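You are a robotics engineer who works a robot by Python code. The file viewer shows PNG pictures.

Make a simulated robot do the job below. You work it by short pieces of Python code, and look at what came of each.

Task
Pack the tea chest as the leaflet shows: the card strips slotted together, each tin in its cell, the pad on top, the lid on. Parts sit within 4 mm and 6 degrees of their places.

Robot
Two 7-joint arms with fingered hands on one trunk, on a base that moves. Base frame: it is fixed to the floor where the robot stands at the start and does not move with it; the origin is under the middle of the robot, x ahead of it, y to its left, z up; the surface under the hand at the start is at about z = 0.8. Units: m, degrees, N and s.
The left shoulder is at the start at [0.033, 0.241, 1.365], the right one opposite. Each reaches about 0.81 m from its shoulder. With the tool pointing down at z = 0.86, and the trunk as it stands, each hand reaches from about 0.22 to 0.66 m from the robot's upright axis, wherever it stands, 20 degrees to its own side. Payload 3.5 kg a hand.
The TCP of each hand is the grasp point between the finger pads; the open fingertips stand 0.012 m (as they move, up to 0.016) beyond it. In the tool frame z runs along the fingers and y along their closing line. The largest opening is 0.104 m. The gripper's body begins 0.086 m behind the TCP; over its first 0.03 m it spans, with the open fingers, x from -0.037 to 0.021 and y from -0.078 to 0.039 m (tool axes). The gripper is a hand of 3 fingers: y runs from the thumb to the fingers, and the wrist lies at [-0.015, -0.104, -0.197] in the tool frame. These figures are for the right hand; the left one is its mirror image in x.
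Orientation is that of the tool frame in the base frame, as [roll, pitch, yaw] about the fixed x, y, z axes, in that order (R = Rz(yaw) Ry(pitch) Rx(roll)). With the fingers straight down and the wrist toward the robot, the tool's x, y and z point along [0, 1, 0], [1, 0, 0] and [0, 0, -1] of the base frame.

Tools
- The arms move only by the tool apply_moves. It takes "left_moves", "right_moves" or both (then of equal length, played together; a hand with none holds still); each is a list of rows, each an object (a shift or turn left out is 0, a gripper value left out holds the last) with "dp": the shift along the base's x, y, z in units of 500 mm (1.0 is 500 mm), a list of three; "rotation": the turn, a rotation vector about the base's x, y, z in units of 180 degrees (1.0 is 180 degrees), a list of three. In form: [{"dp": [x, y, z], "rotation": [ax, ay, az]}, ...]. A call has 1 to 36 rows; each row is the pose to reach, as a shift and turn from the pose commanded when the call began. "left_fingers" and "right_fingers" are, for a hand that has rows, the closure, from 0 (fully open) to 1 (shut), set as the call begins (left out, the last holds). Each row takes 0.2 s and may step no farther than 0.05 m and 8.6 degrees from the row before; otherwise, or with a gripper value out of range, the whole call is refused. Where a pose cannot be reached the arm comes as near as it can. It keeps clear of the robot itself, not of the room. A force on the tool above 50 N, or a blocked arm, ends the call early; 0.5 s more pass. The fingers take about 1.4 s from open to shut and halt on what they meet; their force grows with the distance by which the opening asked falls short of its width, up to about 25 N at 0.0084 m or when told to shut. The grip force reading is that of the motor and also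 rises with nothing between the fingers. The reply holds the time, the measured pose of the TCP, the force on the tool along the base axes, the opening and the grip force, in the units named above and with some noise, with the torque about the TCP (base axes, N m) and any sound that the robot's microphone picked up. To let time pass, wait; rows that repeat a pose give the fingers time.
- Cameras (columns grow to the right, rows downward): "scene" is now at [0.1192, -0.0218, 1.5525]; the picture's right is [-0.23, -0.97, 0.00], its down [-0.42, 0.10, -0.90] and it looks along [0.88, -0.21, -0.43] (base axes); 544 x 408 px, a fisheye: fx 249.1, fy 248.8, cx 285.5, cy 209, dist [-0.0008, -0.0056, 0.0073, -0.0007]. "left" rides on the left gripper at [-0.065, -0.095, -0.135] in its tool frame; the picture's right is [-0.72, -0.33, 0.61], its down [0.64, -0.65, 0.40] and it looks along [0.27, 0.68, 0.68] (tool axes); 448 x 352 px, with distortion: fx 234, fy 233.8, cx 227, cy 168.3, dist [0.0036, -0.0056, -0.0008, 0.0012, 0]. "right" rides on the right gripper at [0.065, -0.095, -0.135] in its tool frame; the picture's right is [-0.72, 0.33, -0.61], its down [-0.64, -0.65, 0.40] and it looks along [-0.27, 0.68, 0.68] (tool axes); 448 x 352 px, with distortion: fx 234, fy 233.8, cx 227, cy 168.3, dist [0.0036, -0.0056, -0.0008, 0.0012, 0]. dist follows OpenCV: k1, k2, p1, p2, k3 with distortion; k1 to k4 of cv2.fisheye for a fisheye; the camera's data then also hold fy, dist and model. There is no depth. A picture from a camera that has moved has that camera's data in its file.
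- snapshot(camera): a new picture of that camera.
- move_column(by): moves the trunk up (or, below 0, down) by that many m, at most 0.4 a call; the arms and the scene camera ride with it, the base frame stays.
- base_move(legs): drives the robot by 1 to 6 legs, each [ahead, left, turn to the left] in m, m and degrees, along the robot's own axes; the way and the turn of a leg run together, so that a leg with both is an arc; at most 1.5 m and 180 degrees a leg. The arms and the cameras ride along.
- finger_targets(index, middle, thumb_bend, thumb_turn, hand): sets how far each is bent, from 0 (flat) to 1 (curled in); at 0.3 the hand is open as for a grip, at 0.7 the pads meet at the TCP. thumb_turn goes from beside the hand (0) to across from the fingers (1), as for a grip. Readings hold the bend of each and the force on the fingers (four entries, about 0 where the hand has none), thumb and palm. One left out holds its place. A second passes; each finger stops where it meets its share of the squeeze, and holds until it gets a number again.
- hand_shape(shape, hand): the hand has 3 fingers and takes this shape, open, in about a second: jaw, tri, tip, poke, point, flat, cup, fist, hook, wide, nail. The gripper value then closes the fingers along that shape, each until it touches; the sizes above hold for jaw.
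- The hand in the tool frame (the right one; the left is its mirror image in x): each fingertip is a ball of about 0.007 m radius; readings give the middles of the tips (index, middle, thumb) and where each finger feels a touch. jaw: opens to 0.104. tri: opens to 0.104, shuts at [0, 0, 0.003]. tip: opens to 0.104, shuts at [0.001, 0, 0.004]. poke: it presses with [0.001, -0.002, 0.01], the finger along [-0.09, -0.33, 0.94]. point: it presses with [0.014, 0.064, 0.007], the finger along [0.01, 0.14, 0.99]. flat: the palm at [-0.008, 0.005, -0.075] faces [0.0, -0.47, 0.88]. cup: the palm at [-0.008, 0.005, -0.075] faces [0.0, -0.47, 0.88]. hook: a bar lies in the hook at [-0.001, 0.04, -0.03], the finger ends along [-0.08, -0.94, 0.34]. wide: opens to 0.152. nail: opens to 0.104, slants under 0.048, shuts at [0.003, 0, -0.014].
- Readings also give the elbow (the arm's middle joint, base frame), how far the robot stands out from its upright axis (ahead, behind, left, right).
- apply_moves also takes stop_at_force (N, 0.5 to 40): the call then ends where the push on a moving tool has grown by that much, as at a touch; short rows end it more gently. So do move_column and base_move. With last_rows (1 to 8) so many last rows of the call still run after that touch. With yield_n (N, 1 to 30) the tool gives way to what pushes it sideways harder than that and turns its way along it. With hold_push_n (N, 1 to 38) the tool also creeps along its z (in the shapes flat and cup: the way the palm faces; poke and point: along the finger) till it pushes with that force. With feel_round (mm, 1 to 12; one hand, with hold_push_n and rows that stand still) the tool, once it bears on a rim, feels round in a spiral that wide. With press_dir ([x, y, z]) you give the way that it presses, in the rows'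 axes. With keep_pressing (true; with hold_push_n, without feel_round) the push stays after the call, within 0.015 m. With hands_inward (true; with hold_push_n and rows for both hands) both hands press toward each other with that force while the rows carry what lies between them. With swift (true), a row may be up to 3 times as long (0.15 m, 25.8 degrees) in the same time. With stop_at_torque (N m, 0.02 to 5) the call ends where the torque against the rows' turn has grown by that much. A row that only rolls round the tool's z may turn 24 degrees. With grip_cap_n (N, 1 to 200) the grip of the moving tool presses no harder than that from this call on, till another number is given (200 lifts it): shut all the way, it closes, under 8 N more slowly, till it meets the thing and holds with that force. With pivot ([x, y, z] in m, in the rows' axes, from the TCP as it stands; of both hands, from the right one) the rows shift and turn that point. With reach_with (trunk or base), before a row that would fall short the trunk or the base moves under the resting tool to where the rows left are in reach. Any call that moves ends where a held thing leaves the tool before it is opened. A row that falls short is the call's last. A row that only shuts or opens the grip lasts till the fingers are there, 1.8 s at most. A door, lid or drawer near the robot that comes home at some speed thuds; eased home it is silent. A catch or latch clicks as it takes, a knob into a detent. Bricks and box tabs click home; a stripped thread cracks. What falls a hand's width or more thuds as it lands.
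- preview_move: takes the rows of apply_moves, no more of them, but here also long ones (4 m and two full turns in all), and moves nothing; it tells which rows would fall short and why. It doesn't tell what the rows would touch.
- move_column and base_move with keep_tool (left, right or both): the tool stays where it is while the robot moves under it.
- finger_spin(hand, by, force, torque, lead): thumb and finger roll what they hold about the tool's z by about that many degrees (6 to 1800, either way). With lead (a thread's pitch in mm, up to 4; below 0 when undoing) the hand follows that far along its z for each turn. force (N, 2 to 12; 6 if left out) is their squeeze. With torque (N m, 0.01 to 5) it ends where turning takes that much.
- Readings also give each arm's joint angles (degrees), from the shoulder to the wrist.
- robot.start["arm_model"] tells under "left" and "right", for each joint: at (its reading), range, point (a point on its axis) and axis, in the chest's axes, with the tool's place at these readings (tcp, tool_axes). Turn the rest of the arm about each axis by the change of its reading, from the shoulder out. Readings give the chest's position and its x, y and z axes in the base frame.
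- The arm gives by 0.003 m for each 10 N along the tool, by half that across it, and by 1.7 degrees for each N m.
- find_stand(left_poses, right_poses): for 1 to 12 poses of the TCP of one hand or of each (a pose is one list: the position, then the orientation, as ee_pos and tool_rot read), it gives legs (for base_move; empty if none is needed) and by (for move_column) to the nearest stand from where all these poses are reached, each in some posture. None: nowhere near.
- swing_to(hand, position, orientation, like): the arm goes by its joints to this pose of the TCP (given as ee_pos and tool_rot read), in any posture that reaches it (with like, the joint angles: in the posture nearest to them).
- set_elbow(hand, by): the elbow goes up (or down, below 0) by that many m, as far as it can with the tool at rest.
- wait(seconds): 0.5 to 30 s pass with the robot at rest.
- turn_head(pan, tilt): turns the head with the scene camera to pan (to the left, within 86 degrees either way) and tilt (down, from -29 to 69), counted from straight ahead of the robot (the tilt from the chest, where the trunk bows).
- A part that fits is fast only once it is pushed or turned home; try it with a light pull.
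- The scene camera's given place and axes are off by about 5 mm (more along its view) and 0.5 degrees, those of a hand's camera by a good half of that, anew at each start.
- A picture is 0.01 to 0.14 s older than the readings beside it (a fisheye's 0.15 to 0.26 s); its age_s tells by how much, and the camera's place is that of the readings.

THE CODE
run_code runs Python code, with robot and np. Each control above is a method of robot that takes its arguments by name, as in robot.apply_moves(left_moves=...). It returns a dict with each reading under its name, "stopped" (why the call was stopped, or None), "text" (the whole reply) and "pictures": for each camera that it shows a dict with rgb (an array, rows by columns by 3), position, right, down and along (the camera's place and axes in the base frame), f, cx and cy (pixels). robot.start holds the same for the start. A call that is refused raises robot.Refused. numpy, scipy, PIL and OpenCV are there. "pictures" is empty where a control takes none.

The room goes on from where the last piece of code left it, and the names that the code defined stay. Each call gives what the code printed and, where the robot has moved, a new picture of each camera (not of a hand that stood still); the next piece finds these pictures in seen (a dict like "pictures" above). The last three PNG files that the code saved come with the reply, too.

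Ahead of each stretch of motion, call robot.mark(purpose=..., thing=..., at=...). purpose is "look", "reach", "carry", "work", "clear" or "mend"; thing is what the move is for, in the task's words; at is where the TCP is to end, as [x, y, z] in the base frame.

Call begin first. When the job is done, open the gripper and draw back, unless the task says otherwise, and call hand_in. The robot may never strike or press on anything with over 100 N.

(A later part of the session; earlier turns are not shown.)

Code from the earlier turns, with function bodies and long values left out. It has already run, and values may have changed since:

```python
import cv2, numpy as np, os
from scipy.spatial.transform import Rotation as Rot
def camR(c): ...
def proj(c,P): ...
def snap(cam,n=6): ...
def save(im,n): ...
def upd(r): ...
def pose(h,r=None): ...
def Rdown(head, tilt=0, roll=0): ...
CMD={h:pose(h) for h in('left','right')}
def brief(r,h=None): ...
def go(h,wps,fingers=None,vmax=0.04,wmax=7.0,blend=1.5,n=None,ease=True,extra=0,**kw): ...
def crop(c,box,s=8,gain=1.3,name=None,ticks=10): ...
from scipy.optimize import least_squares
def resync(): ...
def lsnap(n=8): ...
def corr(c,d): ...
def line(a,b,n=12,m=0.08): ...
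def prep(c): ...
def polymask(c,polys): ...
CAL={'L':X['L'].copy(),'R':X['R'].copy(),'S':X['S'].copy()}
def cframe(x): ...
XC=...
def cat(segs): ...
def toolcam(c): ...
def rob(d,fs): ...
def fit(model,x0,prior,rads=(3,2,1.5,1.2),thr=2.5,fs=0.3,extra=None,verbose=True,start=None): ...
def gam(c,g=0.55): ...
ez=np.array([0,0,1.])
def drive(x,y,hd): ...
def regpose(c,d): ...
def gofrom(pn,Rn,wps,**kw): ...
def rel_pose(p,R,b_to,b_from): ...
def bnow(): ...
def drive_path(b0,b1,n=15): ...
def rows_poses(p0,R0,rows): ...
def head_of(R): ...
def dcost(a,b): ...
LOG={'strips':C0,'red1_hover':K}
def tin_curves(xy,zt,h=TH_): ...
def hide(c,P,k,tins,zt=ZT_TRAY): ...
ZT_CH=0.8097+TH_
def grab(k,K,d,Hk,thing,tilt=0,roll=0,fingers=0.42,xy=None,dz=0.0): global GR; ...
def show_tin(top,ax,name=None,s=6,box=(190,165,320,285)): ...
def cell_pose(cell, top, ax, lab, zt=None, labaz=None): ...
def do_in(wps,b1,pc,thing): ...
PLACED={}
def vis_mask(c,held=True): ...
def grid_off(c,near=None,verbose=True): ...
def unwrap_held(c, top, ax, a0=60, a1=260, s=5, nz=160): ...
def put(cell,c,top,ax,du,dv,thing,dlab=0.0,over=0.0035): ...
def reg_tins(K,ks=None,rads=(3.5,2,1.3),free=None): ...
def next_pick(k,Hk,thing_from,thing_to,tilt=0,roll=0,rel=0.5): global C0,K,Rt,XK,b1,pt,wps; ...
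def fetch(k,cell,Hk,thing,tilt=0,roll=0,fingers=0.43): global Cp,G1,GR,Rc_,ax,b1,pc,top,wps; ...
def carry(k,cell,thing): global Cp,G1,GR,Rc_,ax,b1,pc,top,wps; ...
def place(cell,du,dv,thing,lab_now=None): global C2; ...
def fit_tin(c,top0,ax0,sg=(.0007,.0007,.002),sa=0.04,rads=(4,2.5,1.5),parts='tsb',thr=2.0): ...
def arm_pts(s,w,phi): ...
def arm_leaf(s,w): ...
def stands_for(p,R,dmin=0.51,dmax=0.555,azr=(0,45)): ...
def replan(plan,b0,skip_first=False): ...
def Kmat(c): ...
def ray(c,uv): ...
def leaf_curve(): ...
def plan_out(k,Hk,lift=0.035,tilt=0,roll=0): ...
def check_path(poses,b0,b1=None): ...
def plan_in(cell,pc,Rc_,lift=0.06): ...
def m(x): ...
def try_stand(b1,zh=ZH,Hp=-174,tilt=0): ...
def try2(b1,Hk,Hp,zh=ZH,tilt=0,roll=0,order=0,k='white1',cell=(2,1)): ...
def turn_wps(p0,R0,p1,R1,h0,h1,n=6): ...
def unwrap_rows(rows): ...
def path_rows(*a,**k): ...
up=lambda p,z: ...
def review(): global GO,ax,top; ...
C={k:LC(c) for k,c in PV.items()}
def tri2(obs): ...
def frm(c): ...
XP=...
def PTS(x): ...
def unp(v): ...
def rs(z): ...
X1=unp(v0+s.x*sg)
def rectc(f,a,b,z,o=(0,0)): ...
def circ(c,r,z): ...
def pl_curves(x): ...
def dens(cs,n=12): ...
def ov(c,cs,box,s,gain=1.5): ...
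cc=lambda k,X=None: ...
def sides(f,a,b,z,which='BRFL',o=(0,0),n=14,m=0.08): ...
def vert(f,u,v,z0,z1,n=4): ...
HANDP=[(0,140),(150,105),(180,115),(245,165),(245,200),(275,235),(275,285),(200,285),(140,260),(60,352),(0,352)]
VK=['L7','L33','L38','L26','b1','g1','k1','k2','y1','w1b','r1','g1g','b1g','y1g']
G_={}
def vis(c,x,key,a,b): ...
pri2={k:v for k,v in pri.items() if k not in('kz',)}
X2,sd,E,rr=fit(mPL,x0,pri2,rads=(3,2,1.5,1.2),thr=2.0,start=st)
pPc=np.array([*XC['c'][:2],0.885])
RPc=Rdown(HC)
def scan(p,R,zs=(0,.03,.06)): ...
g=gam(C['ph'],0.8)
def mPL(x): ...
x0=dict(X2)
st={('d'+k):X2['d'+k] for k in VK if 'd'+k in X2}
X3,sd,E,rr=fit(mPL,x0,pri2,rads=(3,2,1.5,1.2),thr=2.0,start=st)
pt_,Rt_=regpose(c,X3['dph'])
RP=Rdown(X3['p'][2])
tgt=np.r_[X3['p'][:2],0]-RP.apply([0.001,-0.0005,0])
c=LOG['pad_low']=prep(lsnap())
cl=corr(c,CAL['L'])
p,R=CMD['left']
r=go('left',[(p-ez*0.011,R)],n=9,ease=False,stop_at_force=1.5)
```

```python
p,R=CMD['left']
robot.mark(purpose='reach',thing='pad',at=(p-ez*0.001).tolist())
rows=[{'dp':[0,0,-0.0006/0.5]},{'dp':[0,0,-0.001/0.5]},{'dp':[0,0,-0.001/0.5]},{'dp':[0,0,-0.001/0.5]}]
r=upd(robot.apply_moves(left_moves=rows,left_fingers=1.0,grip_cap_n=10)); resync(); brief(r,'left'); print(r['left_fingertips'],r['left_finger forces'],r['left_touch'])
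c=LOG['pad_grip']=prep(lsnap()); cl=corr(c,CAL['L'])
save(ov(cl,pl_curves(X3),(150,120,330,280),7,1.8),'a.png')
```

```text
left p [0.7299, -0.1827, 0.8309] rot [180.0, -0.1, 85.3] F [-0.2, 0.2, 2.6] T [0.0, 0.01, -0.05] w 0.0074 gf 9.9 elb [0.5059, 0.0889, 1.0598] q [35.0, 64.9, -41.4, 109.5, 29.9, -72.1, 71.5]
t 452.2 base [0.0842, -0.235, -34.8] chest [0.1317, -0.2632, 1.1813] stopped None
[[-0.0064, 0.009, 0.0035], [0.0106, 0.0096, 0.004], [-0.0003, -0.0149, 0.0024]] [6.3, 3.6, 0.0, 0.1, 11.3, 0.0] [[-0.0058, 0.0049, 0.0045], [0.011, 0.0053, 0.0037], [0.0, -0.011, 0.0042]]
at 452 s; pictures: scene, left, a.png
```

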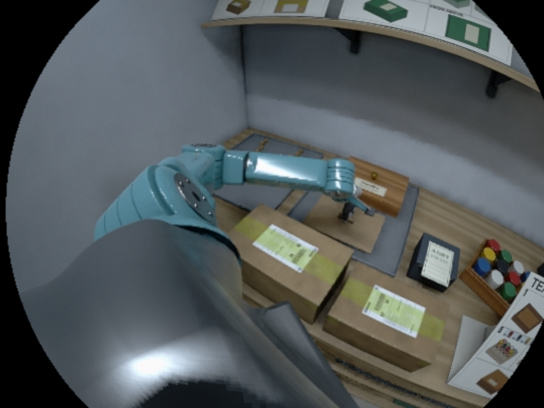

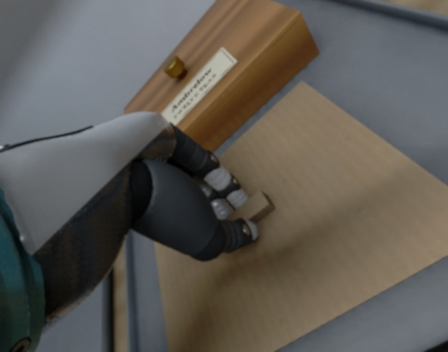

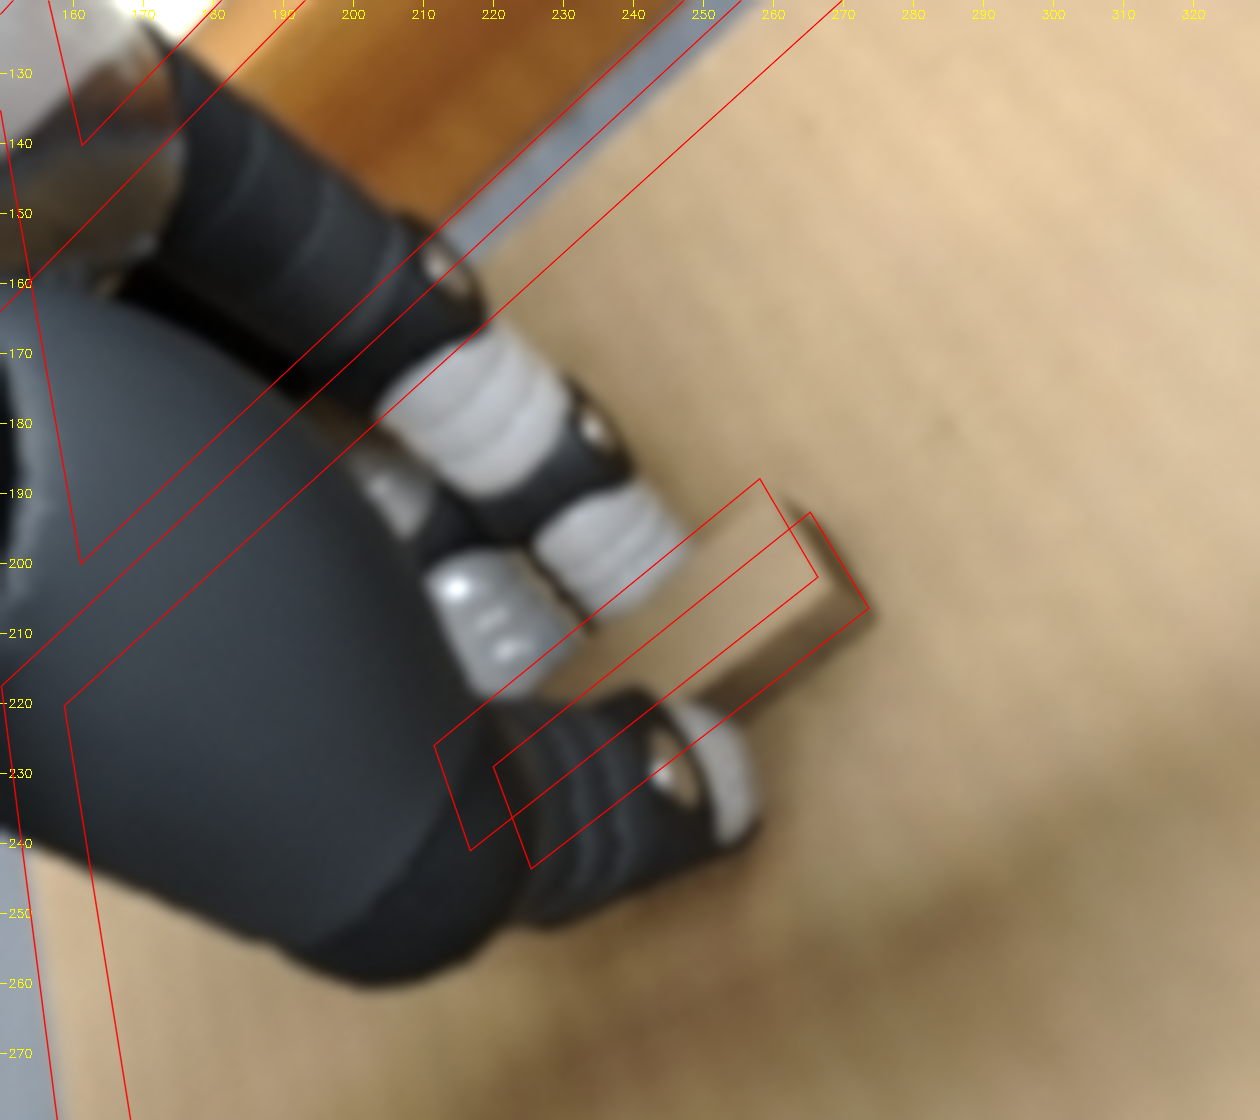

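```python
b0=bnow(); bB=(0.114,-0.28,-65.)
p,R=CMD['left']; ph=np.r_[XC['c'][:2],0.945]; pr,Rr=rel_pose(ph,RPc,bB,b0); print(pr.round(3),head_of(Rr))
wps=[(p+ez*0.02,R),(p+ez*0.085,R),(pr,Rr)]
rows=path_rows(p,R,wps,vmax=0.02,wmax=7,blend=1.2); P=rows_poses(p,R,rows); o=check_path(P,b0,bB); print(np.array([a for a,b in P]).round(3))
print(np.array([rel_pose(pr,Rr,b0,b)[0] for b in drive_path(b0,bB,6)]).round(3))
t=robot.preview_move(left_moves=path_rows(p,R,wps+[rel_pose(pPc,RPc,bB,b0)],vmax=0.045,wmax=8.3,ease=False))['text']; print(t[:60])
assert t.startswith('every') and o['cam']>0.05 and o['arm']>0.07
robot.mark(purpose='carry',thing='pad',at=pPc.tolist())
r=go('left',wps,vmax=0.02,wmax=7,blend=1.2); brief(r,'left'); print(r['left_fingertips'],r['left_finger forces'],r['left_touch'])
c=LOG['pad_lift']=prep(lsnap()); save(crop(c,(0,0,448,352),3,1.3,ticks=50),'a.png')
```

```text
[ 0.807 -0.305  0.945] 1.549999999999996
base margin to bench 0.032  {'cam': 0.075, 'wrist': 0.123, 'arm': 0.082, 'tcp': 0.223, 'wall': 0.243, 'elbow': 0.386, 'reach': 0.109}
[[ 0.73  -0.183  0.839]
 [ 0.73  -0.183  0.854]
 [ 0.73  -0.183  0.873]
 [ 0.73  -0.183  0.892]
 [ 0.731 -0.184  0.91 ]
 [ 0.738 -0.195  0.919]
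 [ 0.748 -0.211  0.923]
 [ 0.758 -0.227  0.926]
 [ 0.768 -0.242  0.93 ]
 [ 0.778 -0.258  0.934]
 [ 0.788 -0.274  0.938]
 [ 0.798 -0.29   0.941]
 [ 0.804 -0.3    0.944]
 [ 0.807 -0.305  0.945]]
[[ 0.807 -0.305  0.945]
 [ 0.804 -0.388  0.945]
 [ 0.791 -0.471  0.945]
 [ 0.77  -0.552  0.945]
 [ 0.741 -0.63   0.945]
 [ 0.704 -0.704  0.945]]
every row is in reach
left fingertips at the last pose, as n
left p [0.8072, -0.3058, 0.943] rot [180.0, -0.2, 91.6] F [-0.5, 0.1, -0.5] T [-0.02, 0.01, 0.01] w 0.0074 gf 9.9 elb [0.5652, -0.0629, 1.0628] q [65.9, 38.7, -43.6, 83.8, 27.3, -91.9, 59.7]
t 455.3 base [0.0842, -0.235, -34.8] chest [0.132, -0.2634, 1.1813] stopped None
[[-0.0064, 0.009, 0.0035], [0.0106, 0.0096, 0.004], [-0.0003, -0.0149, 0.0024]] [5.5, 3.5, 0.0, 0.0, 9.4, 0.0] [[-0.0061, 0.0051, 0.0039], [0.0117, 0.0047, 0.0042], [0.0, -0.0088, 0.0029]]
at 455 s; pictures: scene, left, a.png
```

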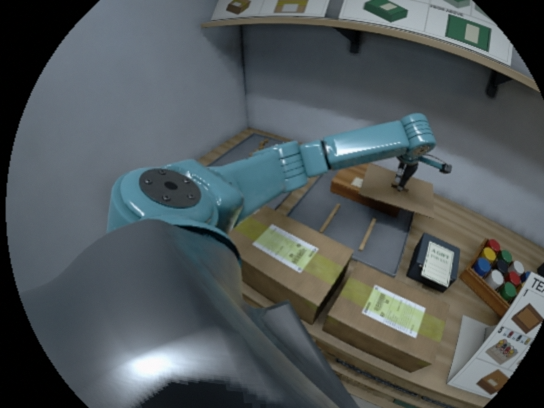

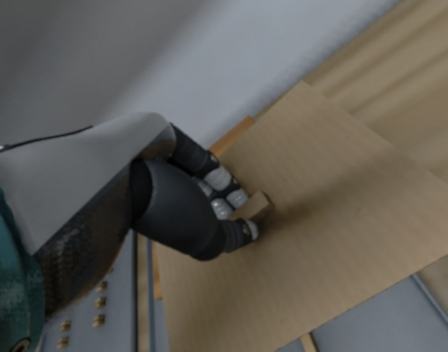

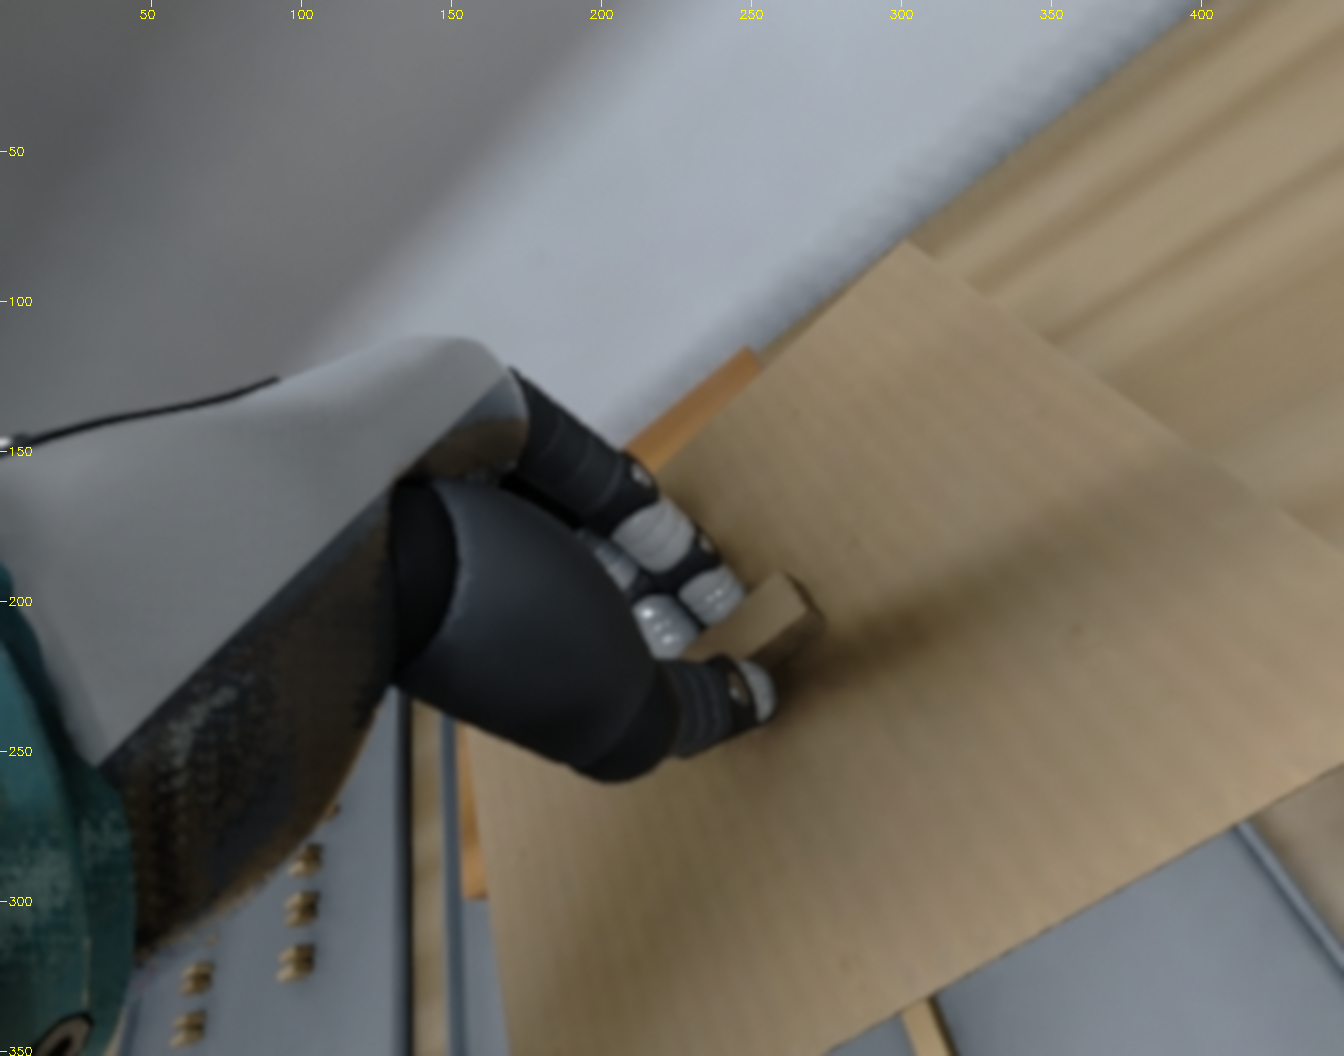

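```python
r=drive(*bB); brief(r,'left'); print(r['left_finger forces'])
c=LOG['pad_cell']=prep(lsnap(12)); save(crop(c,(0,0,448,352),3,1.3,ticks=50),'a.png')
S46=snap('scene',12)
```

```text
left p [0.6991, -0.7051, 0.9433] rot [179.6, 0.3, 61.4] F [0.3, 0.4, 0.1] T [-0.03, -0.02, 0.02] w 0.0087 gf 10.3 elb [0.6131, -0.3714, 1.0663] q [66.4, 39.5, -45.0, 84.2, 28.2, -91.3, 60.8]
t 457.3 base [0.1102, -0.28, -65.0] chest [0.1365, -0.3292, 1.1807] stopped None
[6.4, 3.9, 0.0, 0.1, 10.5, 0.0]
at 457 s; pictures: scene, right, left, a.png
```

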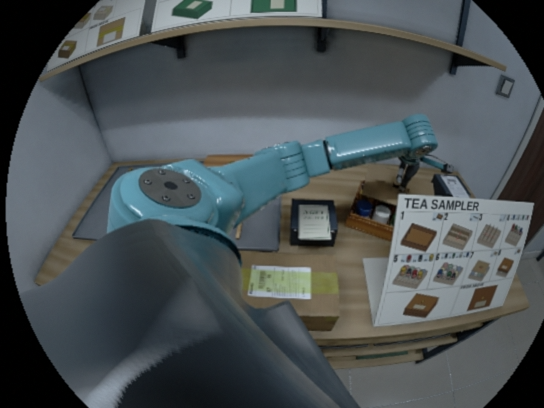

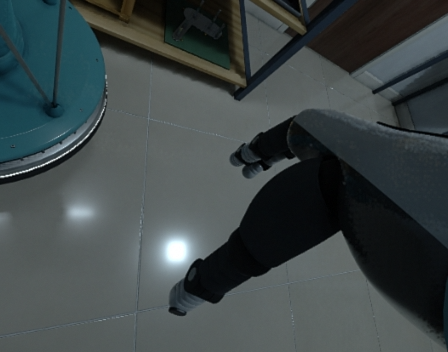

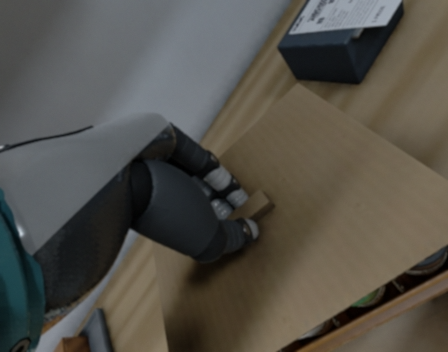

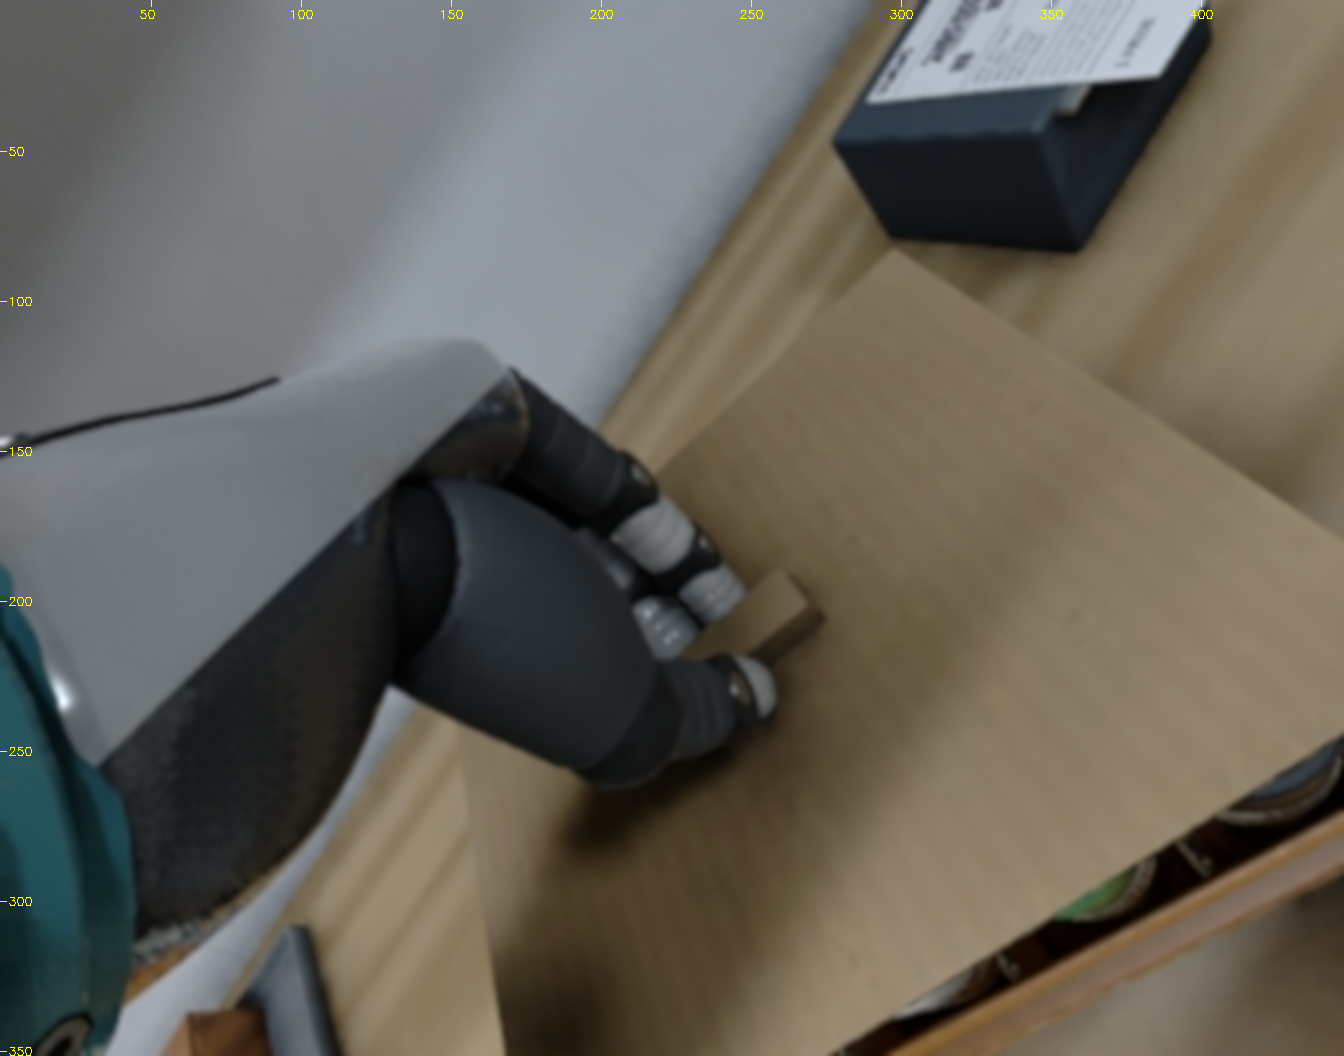

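```python
def tins_c(): return [tin_curves(PLACED[k][:2] if not isinstance(PLACED[k],dict) else PLACED[k]['xy'],ZT_CH)[0] for k in PLACED]
print(PLACED)
f=cframe(XC)
def chest_c(x):
    f=cframe(x); a,b=x['ai'],x['bi']
    return [rectc(f,a,b,x['zt']),rectc(f,a+x['tl'],b+x['tl'],x['zt']),rectc(f,a+x['tl'],b+x['tl'],x['zs']),rectc(f,a+x['tw'],b+x['tw'],x['zs']),rectc(f,a+x['tw'],b+x['tw'],x['z0'])]
cb_=corr(LOG['pad_before'],CAL['L']); cc_=corr(LOG['pad_cell'],CAL['L'])
save(np.hstack([crop(cb_,(285,160,355,230),9,1.8),ov(cb_,chest_c(XC),(285,160,355,230),9,1.8)]),'a.png')
save(np.vstack([crop(cc_,(280,240,448,352),6,2.0),ov(cc_,chest_c(XC)+[np.array([f(-0.0804,v,XC['zt']),f(-0.06,v,XC['zt'])]) for v in(0,-.055)],(280,240,448,352),6,2.0)]),'b.png')
```

```text
{(0, 0): 'red1', (0, 1): 'green2', (0, 2): 'white2', (0, 3): 'blue1', (1, 0): 'yellow1', (1, 1): 'black1', (1, 2): 'red2', (1, 3): 'yellow2', (2, 0): 'blue2', (2, 1): 'white1', (2, 2): 'green1', (2, 3): 'black2'}
at 457 s; pictures: a.png, b.png
```

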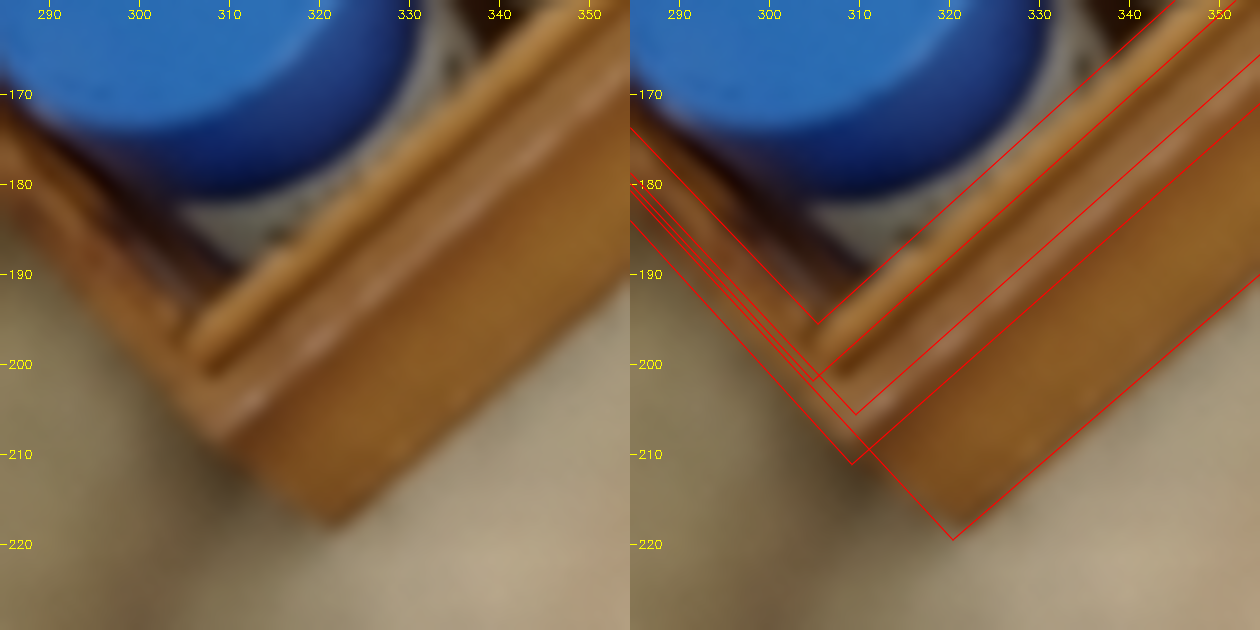

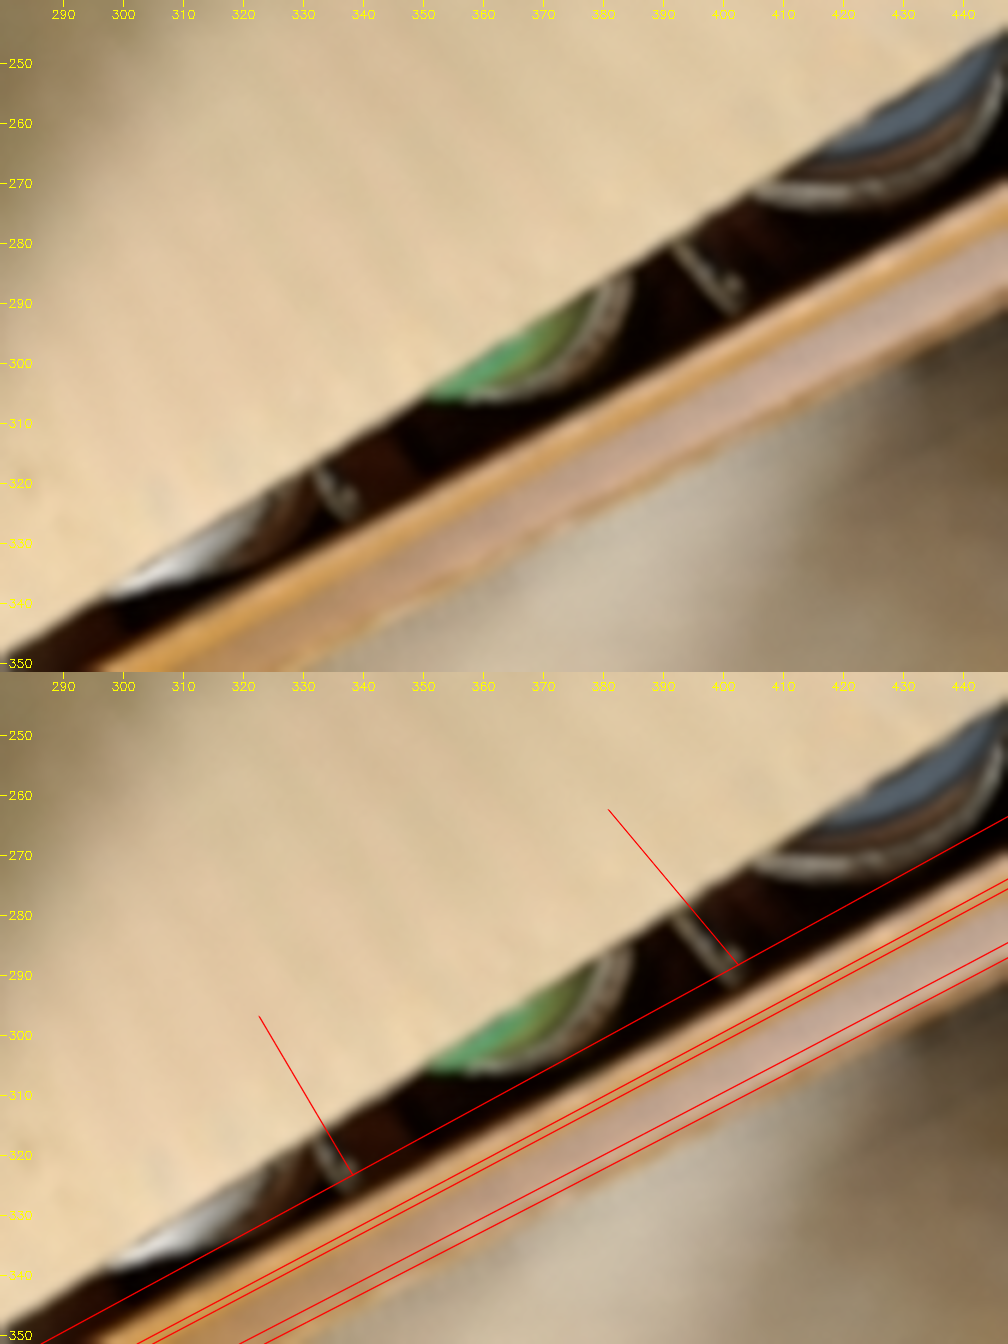

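```python
names=['black2_placed','black2_cell','green1_placed','green1_cell','white1_cell','blue2_cell','yellow2_cell','yellow2_placed','blue1_placed','blue1_cell','red2_cell','black2_before']
ims=[]
for k in names:
    c=LOG[k]; c=c if isinstance(c,dict) else c[0]
    im=ov(corr(c,CAL['L']),chest_c(XC)[3:4],(0,0,448,352),1,1.3); cv2.putText(im,k,(250,340),0,0.7,(0,255,0),2); ims.append(im)
save(np.vstack([np.hstack(ims[i*3:i*3+3]) for i in range(4)]),'a.png')
```

```text
at 457 s; pictures: a.png
```

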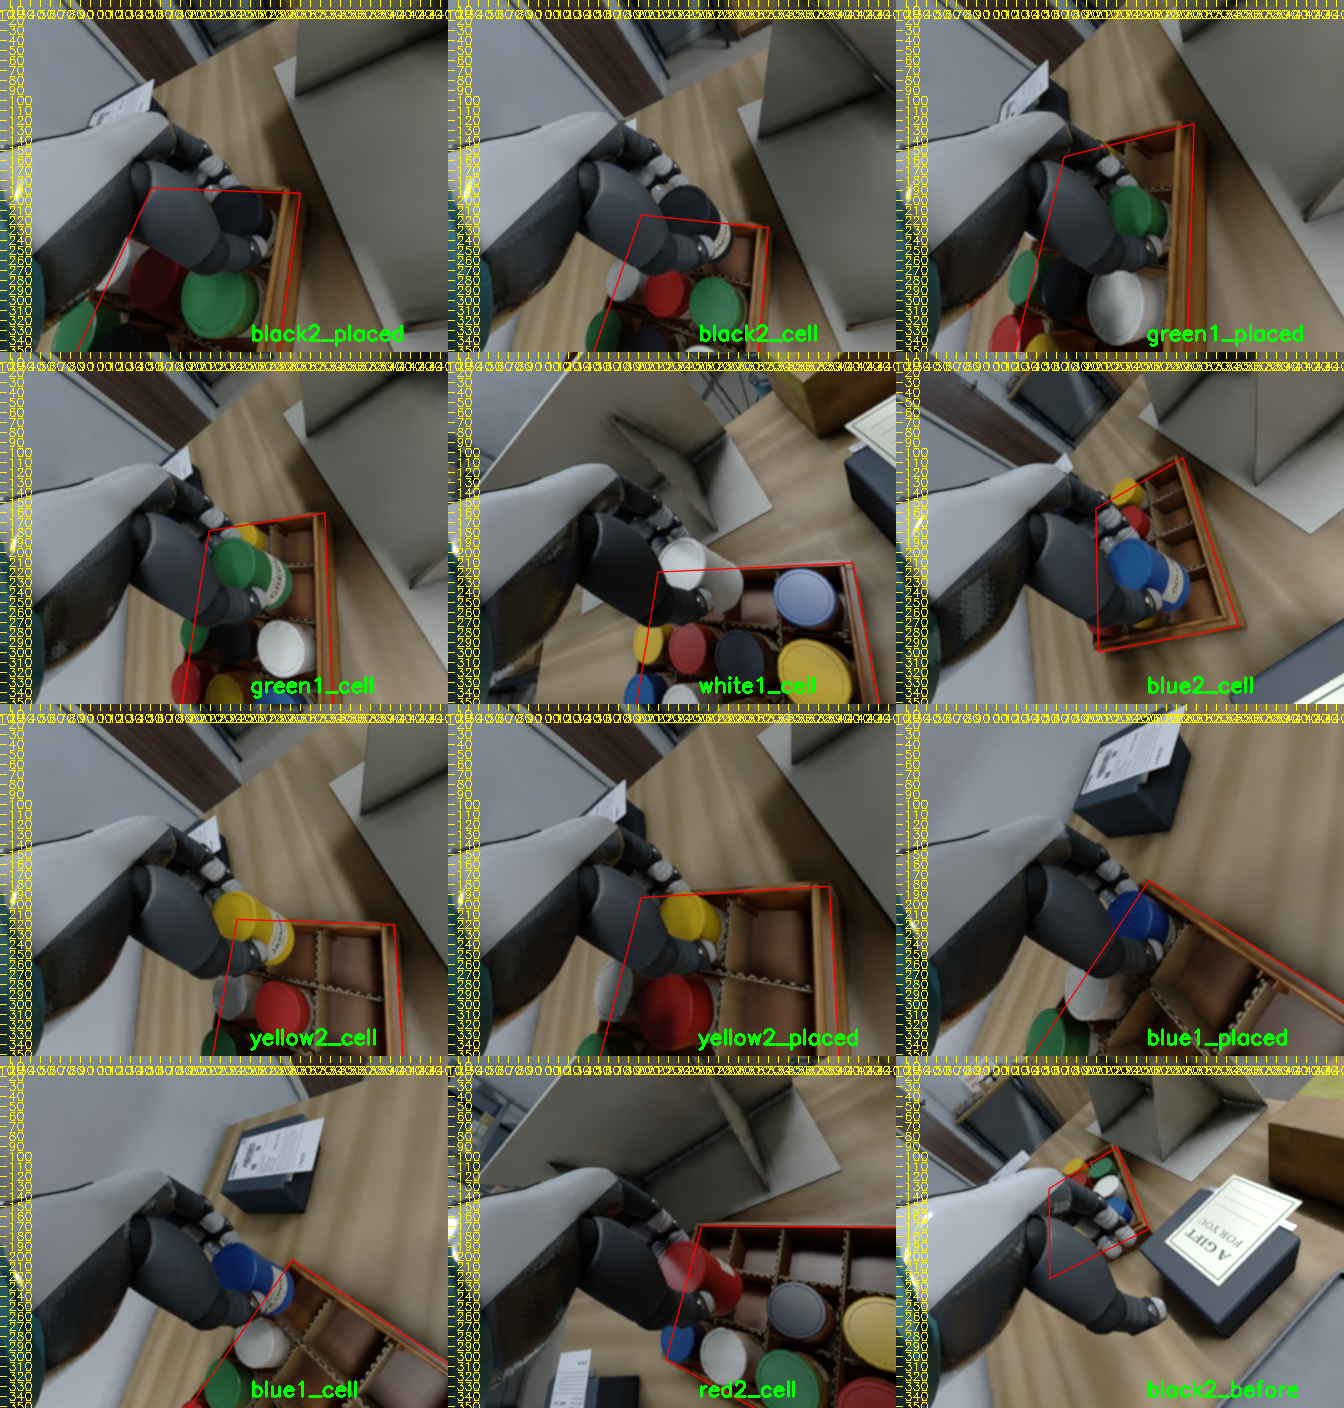

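```python
def gc(k):
    c=LOG[k]; return c if isinstance(c,dict) else c[0]
A=[('yellow2_placed',(345,165,405,225)),('black2_placed',(258,175,318,235)),('green1_placed',(260,110,320,170)),('white1_cell',(370,195,430,255)),('blue2_cell',(305,240,365,300)),('blue2_placed',None)]
c=gc('blue2_placed'); q=proj(corr(c,CAL['L']),f(-0.09,0.117,0.84))[0].astype(int); print(q); A[-1]=('blue2_placed',(q[0]-40,min(q[1]-40,292),q[0]+20,min(q[1]+20,352)))
ims=[crop(gc(k),b,7,2.2) for k,b in A]
save(np.vstack([np.hstack(ims[:3]),np.hstack(ims[3:])]),'a.png')
```

```text
[304 264]
at 457 s; pictures: a.png
```

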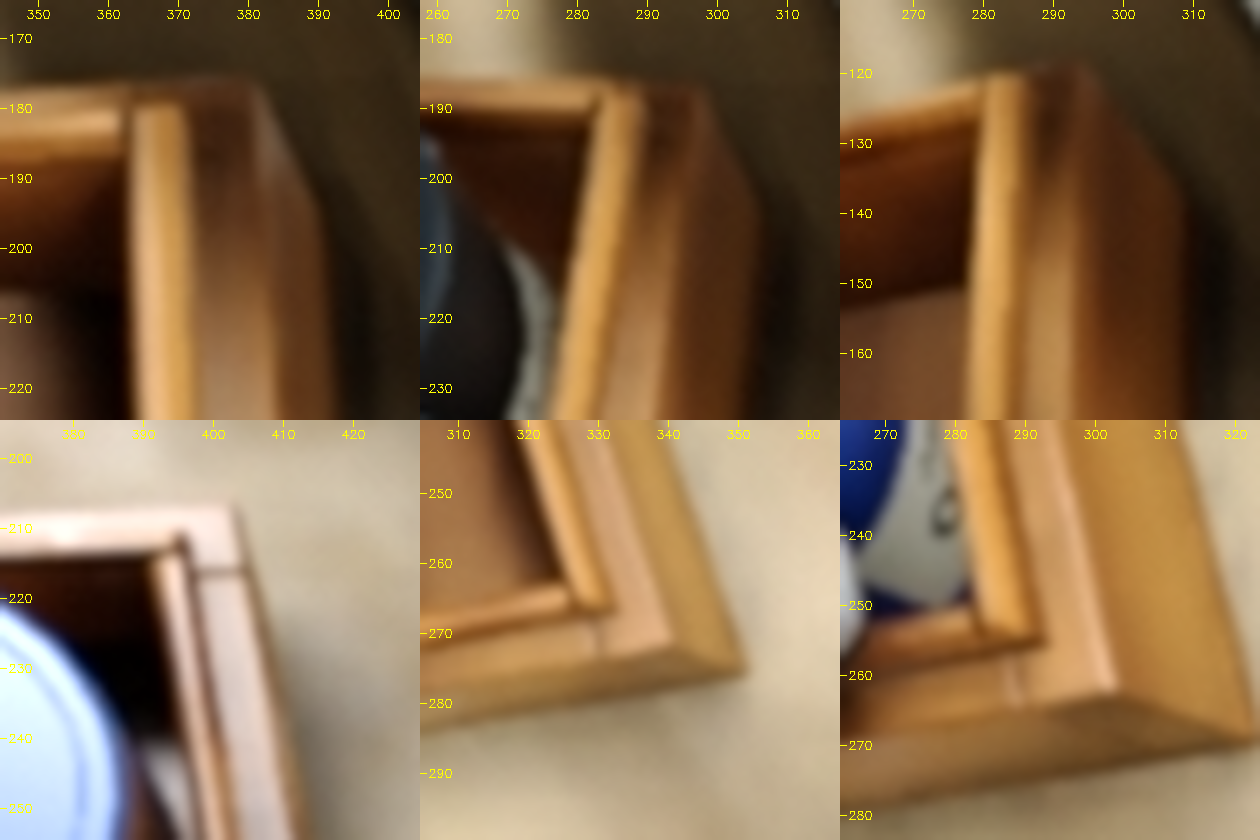

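```python
CO={'yellow2_placed':(-1,dict(i=(362.5,186),l=(371,179.5),s=(381.5,177),b=(390,195))),'black2_placed':(-1,dict(i=(282.5,191),l=(289.5,187.5),s=(298,187),b=(306.5,205))),
'green1_placed':(-1,dict(i=(279,126),l=(286,120),s=(295,118.5),b=(309,138))),'white1_cell':(1,dict(i=(391.5,214.3),s=(403,207))),
'blue2_cell':(1,dict(i=(325.5,263),l=(332.5,266.8),s=(340.5,272),b=(351,275.5))),'blue2_placed':(1,dict(i=(282.5,249.5),l=(292.5,255.5),s=(303,262.3),b=(323,269))),'pad_before':(1,dict(l=(308.5,201.5),s=(308.5,209),b=(321.5,218.5)))}
CV={k:corr(gc(k),CAL['L']) for k in list(CO)+['pad_cell','green1_cell','black2_cell','yellow2_cell','blue1_placed','blue1_cell']}
y0=dict(c=XC['c'].copy(),ai=0.0805,bi=0.1085,tl=0.003,tw=0.009,zt=0.851,zs=0.845,z0=0.801)
pq=dict(c=[.003,.003,.5],ai=.0005,bi=.0007,tl=.002,tw=.002,zt=.004,zs=.005,z0=.003)
for k in CV: y0['d'+k]=np.zeros(6); pq['d'+k]=[.0012]*3+[.003]*3
def prof(x): return dict(i=(0,x['zt']),l=(x['tl'],x['zs']),s=(x['tw'],x['zs']),b=(x['tw'],x['z0']))
def cres(x,w=2.0):
    f=cframe(x); P=prof(x); o=[]
    for k,(sv,ob) in CO.items(): o.append((proj(corr(CV[k],x['d'+k]),[f(-x['ai']-P[n][0],sv*(x['bi']+P[n][0]),P[n][1]) for n in ob])-np.array(list(ob.values()))).ravel()*w)
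    return np.concatenate(o)
def lsq(fun,x0,pri):
    keys=list(pri); sizes=[np.size(x0[k]) for k in keys]; v0=np.concatenate([np.ravel(x0[k]) for k in keys]); sg=np.concatenate([np.broadcast_to(pri[k],(s,)) for k,s in zip(keys,sizes)])
    def unp(v):
        x=dict(x0);i=0
        for k,s in zip(keys,sizes): x[k]=v[i:i+s] if np.ndim(x0[k]) else v[i]; i+=s
        return x
    s=least_squares(lambda z:np.r_[fun(unp(v0+z*sg)),z],np.zeros(len(v0)),loss='soft_l1'); return unp(v0+s.x*sg)
Y1=lsq(cres,y0,pq); print({k:np.round(Y1[k],4).tolist() for k in Y1 if k[0]!='d'}); print(np.abs(cres(Y1,1)).round(1))
for k in CO: print(k,(Y1['d'+k]*1e3).round(1))
```

```text
{'c': [0.7026, -0.7047, -28.4915], 'ai': 0.0805, 'bi': 0.1089, 'tl': 0.0035, 'tw': 0.0089, 'zt': 0.8508, 'zs': 0.8441, 'z0': 0.8062}
[0.1 0.3 0.1 4.4 0.6 1.9 0.5 0.3 0.1 0.3 0.2 3.7 0.7 1.6 0.6 0.2 0.4 0.7 0.8 4.8 1.9 0.7 0.2 0.4 0.2 0.7 0.1 0.5 0.1 0.2 0.1 0.  0.  0.1 0.  0.2 0.3
 0.1 0.5 0.1 0.4 0.1 0.3 0.3 0.5 0.4 0.  0.1 0.6 0.2]
yellow2_placed [-1.3 -0.   0.2 -0.6 -0.1  0.1]
black2_placed [ 0.1  1.1 -0.3 -0.9  0.7 -0.4]
green1_placed [ 0.8 -0.3 -0.1 -0.   0.5  0.4]
white1_cell [-0.6  0.3  0.2 -0.3 -0.9  0.2]
blue2_cell [-0.2 -0.5  0.2  0.4 -0.2  0. ]
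blue2_placed [ 0.4  0.2  0.1 -0.4  0.1  0.7]
pad_before [-0.3  0.3  0.2 -0.2 -1.   0.4]
at 457 s; pictures: none, as the robot has not moved
```

```python
for k in ['yellow2_placed','black2_placed','green1_placed']: CO[k][1].pop('l',None)
Y1=lsq(cres,y0,pq)
GV={}
for k in CV:
    g=gam(CV[k],0.6); polymask(g,[HANDP] if k not in('pad_cell',) else []); GV[k]=g
def cseg(x,side,kind,t0,t1,n=12):
    f=cframe(x); off,z=prof(x)[kind]; A,B=x['ai']+off,x['bi']+off
    p0,p1={'B':((A,t0),(A,t1)),'F':((-A,t0),(-A,t1)),'L':((t0,B),(t1,B)),'R':((t0,-B),(t1,-B))}[side]
    return line(f(*p0,z),f(*p1,z),n,0)
SE={'yellow2_placed':[('F','i',-.105,-.03),('F','s',-.1,-.03),('F','b',-.1,-.03),('R','i',-.075,-.02),('R','s',-.06,-.02)],
'black2_placed':[('F','s',-.1,0),('F','b',-.1,0),('F','i',-.105,-.09),('F','i',-.065,-.04),('R','i',-.075,-.055)],
'green1_placed':[('F','s',-.1,.04),('F','b',-.1,.04),('F','i',-.105,-.04),('R','i',-.075,-.04)],
'white1_cell':[('F','s',0,.11),('L','i',.0,.06),('L','i',-.075,-.06),('L','s',-.08,.05)],
'blue2_cell':[('F','s',-.1,.11),('F','b',-.1,.11),('F','i',-.1,.1),('L','i',-.075,.0),('L','s',-.08,.0),('L','b',-.08,.05)],
'blue2_placed':[('F','s',-.1,.11),('F','b',-.1,.11),('F','i',-.1,.04),('L','s',-.08,.0),('L','b',-.08,.0)],
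'pad_before':[('F','s',-.04,.11),('F','b',-.04,.11),('F','l',-.04,.1),('L','s',-.08,.08)],
'pad_cell':[('F','i',-.085,.02),('F','s',-.085,.0)],
'green1_cell':[('F','s',-.1,.07),('F','b',-.1,.07),('F','i',-.105,.0),('R','i',-.075,-.03)],
'black2_cell':[('F','s',-.1,0),('F','b',-.1,0),('F','i',-.105,-.05),('R','i',-.075,-.06)],
'yellow2_cell':[('F','i',-.105,0),('F','s',-.1,0),('R','i',-.075,-.01),('R','s',-.08,-.01)],
'blue1_placed':[('R','i',-.06,.07),('R','s',-.06,.07)],'blue1_cell':[('R','i',-.07,.06),('R','s',-.07,.07)]}
def mC(x): return [(corr(GV[k],x['d'+k]),*cat([cseg(x,*s) for s in SE[k]]),0.7) for k in SE]
st={k:Y1[k] for k in pq}; st['dpad_cell']=np.r_[camR(CV['pad_cell']).T@(0.0016*(f(1,0,0)-f(0,0,0))),0,0,0]
Y2,sd,E,rr=fit(mC,y0,pq,rads=(3,2,1.5),thr=1.5,fs=0.4,start=st,extra=lambda x:rob(cres(x,1),0.5))
print({k:np.round(Y2[k],4).tolist() for k in Y2 if k[0]!='d'})
for k,r_ in zip(SE,rr): print(k,(Y2['d'+k]*1e3).round(1),len(r_),np.median(np.abs(r_)).round(2))
cc_=corr(CV['pad_cell'],Y2['dpad_cell']); f2=cframe(Y2)
save(ov(cc_,chest_c(Y2)+[np.array([f2(-0.0804,v,0.8494),f2(-0.06,v,0.8494)]) for v in(0,-.055)],(280,240,448,352),6,2.0),'a.png')
save(np.hstack([ov(corr(CV[k],Y2['d'+k]),chest_c(Y2),b,7,2.2) for k,b in [A[0],A[2],A[5]]]),'b.png')
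```

```text
n 542 med|r| 0.215 cost 248.4
{'c': [0.702, -0.7042, -28.5564], 'ai': 0.0806, 'bi': 0.1091, 'tl': 0.0026, 'tw': 0.0084, 'zt': 0.8522, 'zs': 0.8429, 'z0': 0.803}
yellow2_placed [-1.6  0.3 -0.5 -3.1  2.5  0.9] 60 0.18
black2_placed [ 0.4  0.6 -0.7 -2.1  1.4  2.6] 47 0.1
green1_placed [ 1.   0.4  0.  -1.7 -1.   1.5] 47 0.21
white1_cell [-0.9  0.  -0.1 -2.1  0.2 -1.2] 33 0.23
blue2_cell [ 0.5 -0.1  0.6  0.2 -1.3 -1.1] 65 0.33
blue2_placed [ 0.9  0.5  0.6 -0.8 -1.5 -0.2] 42 0.33
pad_before [ 0.5  0.6  0.5 -0.6 -1.8 -1.4] 48 0.12
pad_cell [-0.9 -1.  -0.1 -1.6 -0.9 -1.7] 21 0.39
green1_cell [-0.1 -1.   0.   2.5  0.5  0.7] 46 0.17
black2_cell [-0.4  0.7  0.4 -0.2  1.1  2.6] 46 0.17
yellow2_cell [ 0.5 -0.4  0.3 -0.8 -0.5 -1.5] 43 0.15
blue1_placed [-0.5 -0.4 -0.6  2.3  1.3  1. ] 22 0.33
blue1_cell [-0.2  0.3  0.   1.5  1.1  2.5] 22 0.24
at 457 s; pictures: a.png, b.png
```

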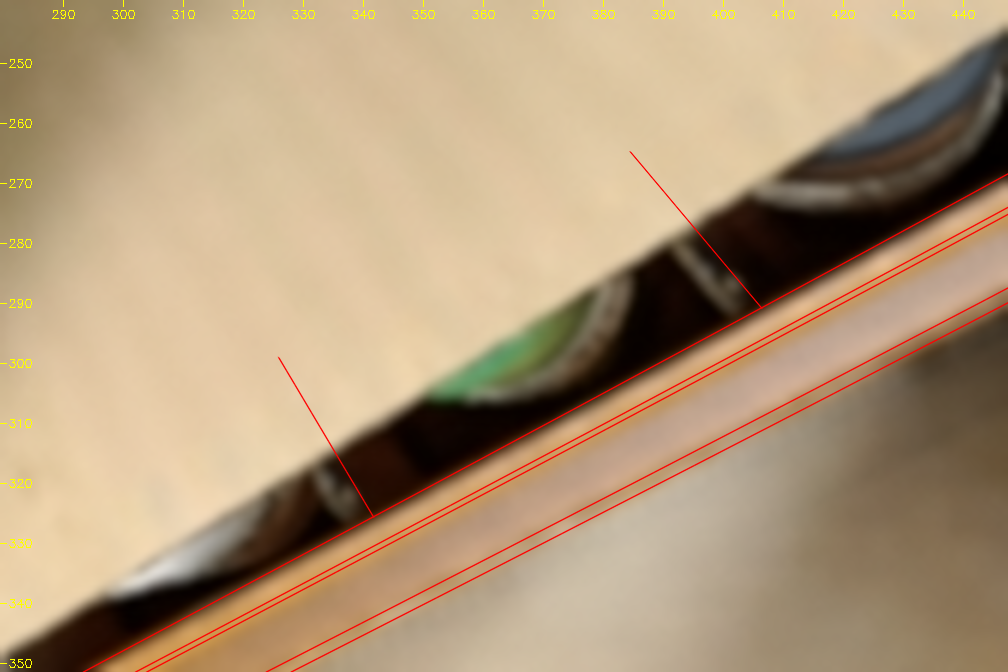

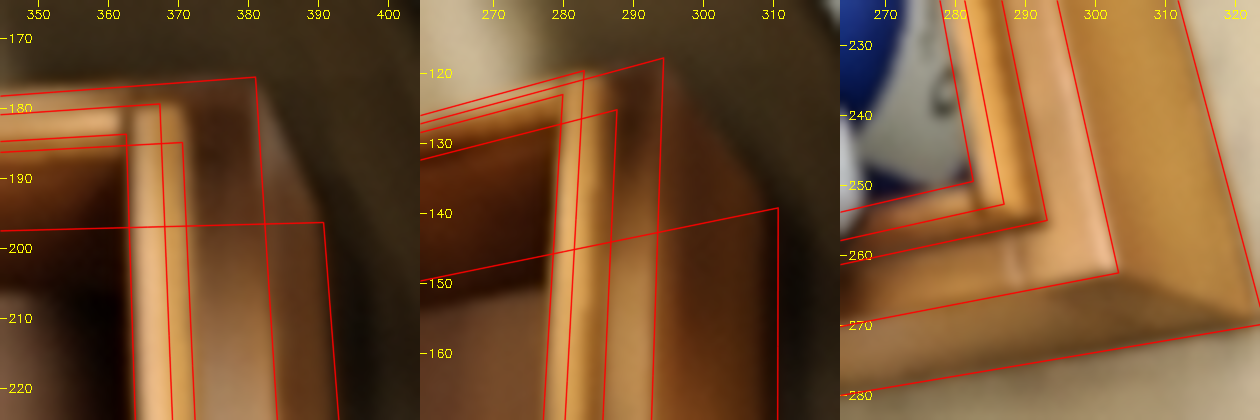

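```python
def inhand_frame(x):
    R=Rot.from_rotvec(np.radians(x['r']))*Rot.from_matrix(np.array([[0,1,0],[1,0,0],[0,0,-1.]]))
    return (lambda u,v,z: x['t']+R.apply([u,v,z])),R
PH=[(0,140),(150,105),(180,115),(225,148),(255,200),(262,240),(215,268),(150,245),(130,235),(60,352),(0,352)]
def fit_pad(c,x0=None,rads=(5,3,2,1.2)):
    g=gam(toolcam(c),0.8); polymask(g,[PH])
    def m(x):
        f,_=inhand_frame(x); h=X3['tabz']-X3['pz']
        segs=sides(f,X3['pa'],X3['pb'],0,n=30,m=0.03)+sides(f,X3['ta'],X3['tb'],h,'R',n=4,m=.25)+[line(f(-.007,-.022,h),f(-.007,-.008,h),5,0),line(f(.007,-.022,h),f(.007,-.014,h),3,0)]
        return [(g,*cat(segs),1.0)]
    x0=x0 or dict(t=np.array([0.001,-0.002,0.0125]),r=np.zeros(3))
    X,sd,E,rr=fit(m,x0,dict(t=[.004,.002,.0015],r=[1.5,1.5,3]),rads=rads,thr=0.8)
    print('t',(X['t']*1e3).round(1),'r',X['r'].round(2),'sd',(sd['t']*1e3).round(1),sd['r'].round(2)); return X,g,E
for k in ['pad_grip','pad_lift','pad_cell']: Xh,g,E=fit_pad(LOG[k])
fh,Rh=inhand_frame(Xh)
save(ov(g,[rectc(fh,X3['pa'],X3['pb'],0),rectc(fh,.007,.0248,.0108)],(130,60,448,352),4,1.0),'a.png')
pt_,Rt_=regpose(LOG['pad_cell'],Y2['dpad_cell']); print(pt_.round(4),Rt_.as_euler('xyz',degrees=True).round(2),pose('left')[0])
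pw=pt_+Rt_.apply(Xh['t']); Rw=Rt_*Rh; print('pad now',pw.round(4),Rw.as_euler('xyz',degrees=True).round(2))
```

```text
n 80 med|r| 0.073 cost 12.5
t [ 0.6 -2.1 14. ] r [-0.25 -0.02 -0.09] sd [0.1 0.  0.1] [0.11 0.09 0.04]
n 76 med|r| 0.121 cost 18.8
t [ 0.3 -1.9 14.2] r [-0.23 -0.34 -0.17] sd [0.1 0.  0.1] [0.11 0.09 0.05]
n 76 med|r| 0.14 cost 31.9
t [ 0.2 -2.1 14. ] r [ 0.47  0.93 -2.43] sd [0.1 0.1 0.1] [0.11 0.09 0.05]
[ 0.7009 -0.704   0.9445] [179.63   0.13  61.41] [ 0.6991 -0.7051  0.9433]
pad now [ 0.6992 -0.7028  0.9305] [  0.79   0.09 -26.15]
at 457 s; pictures: a.png
```

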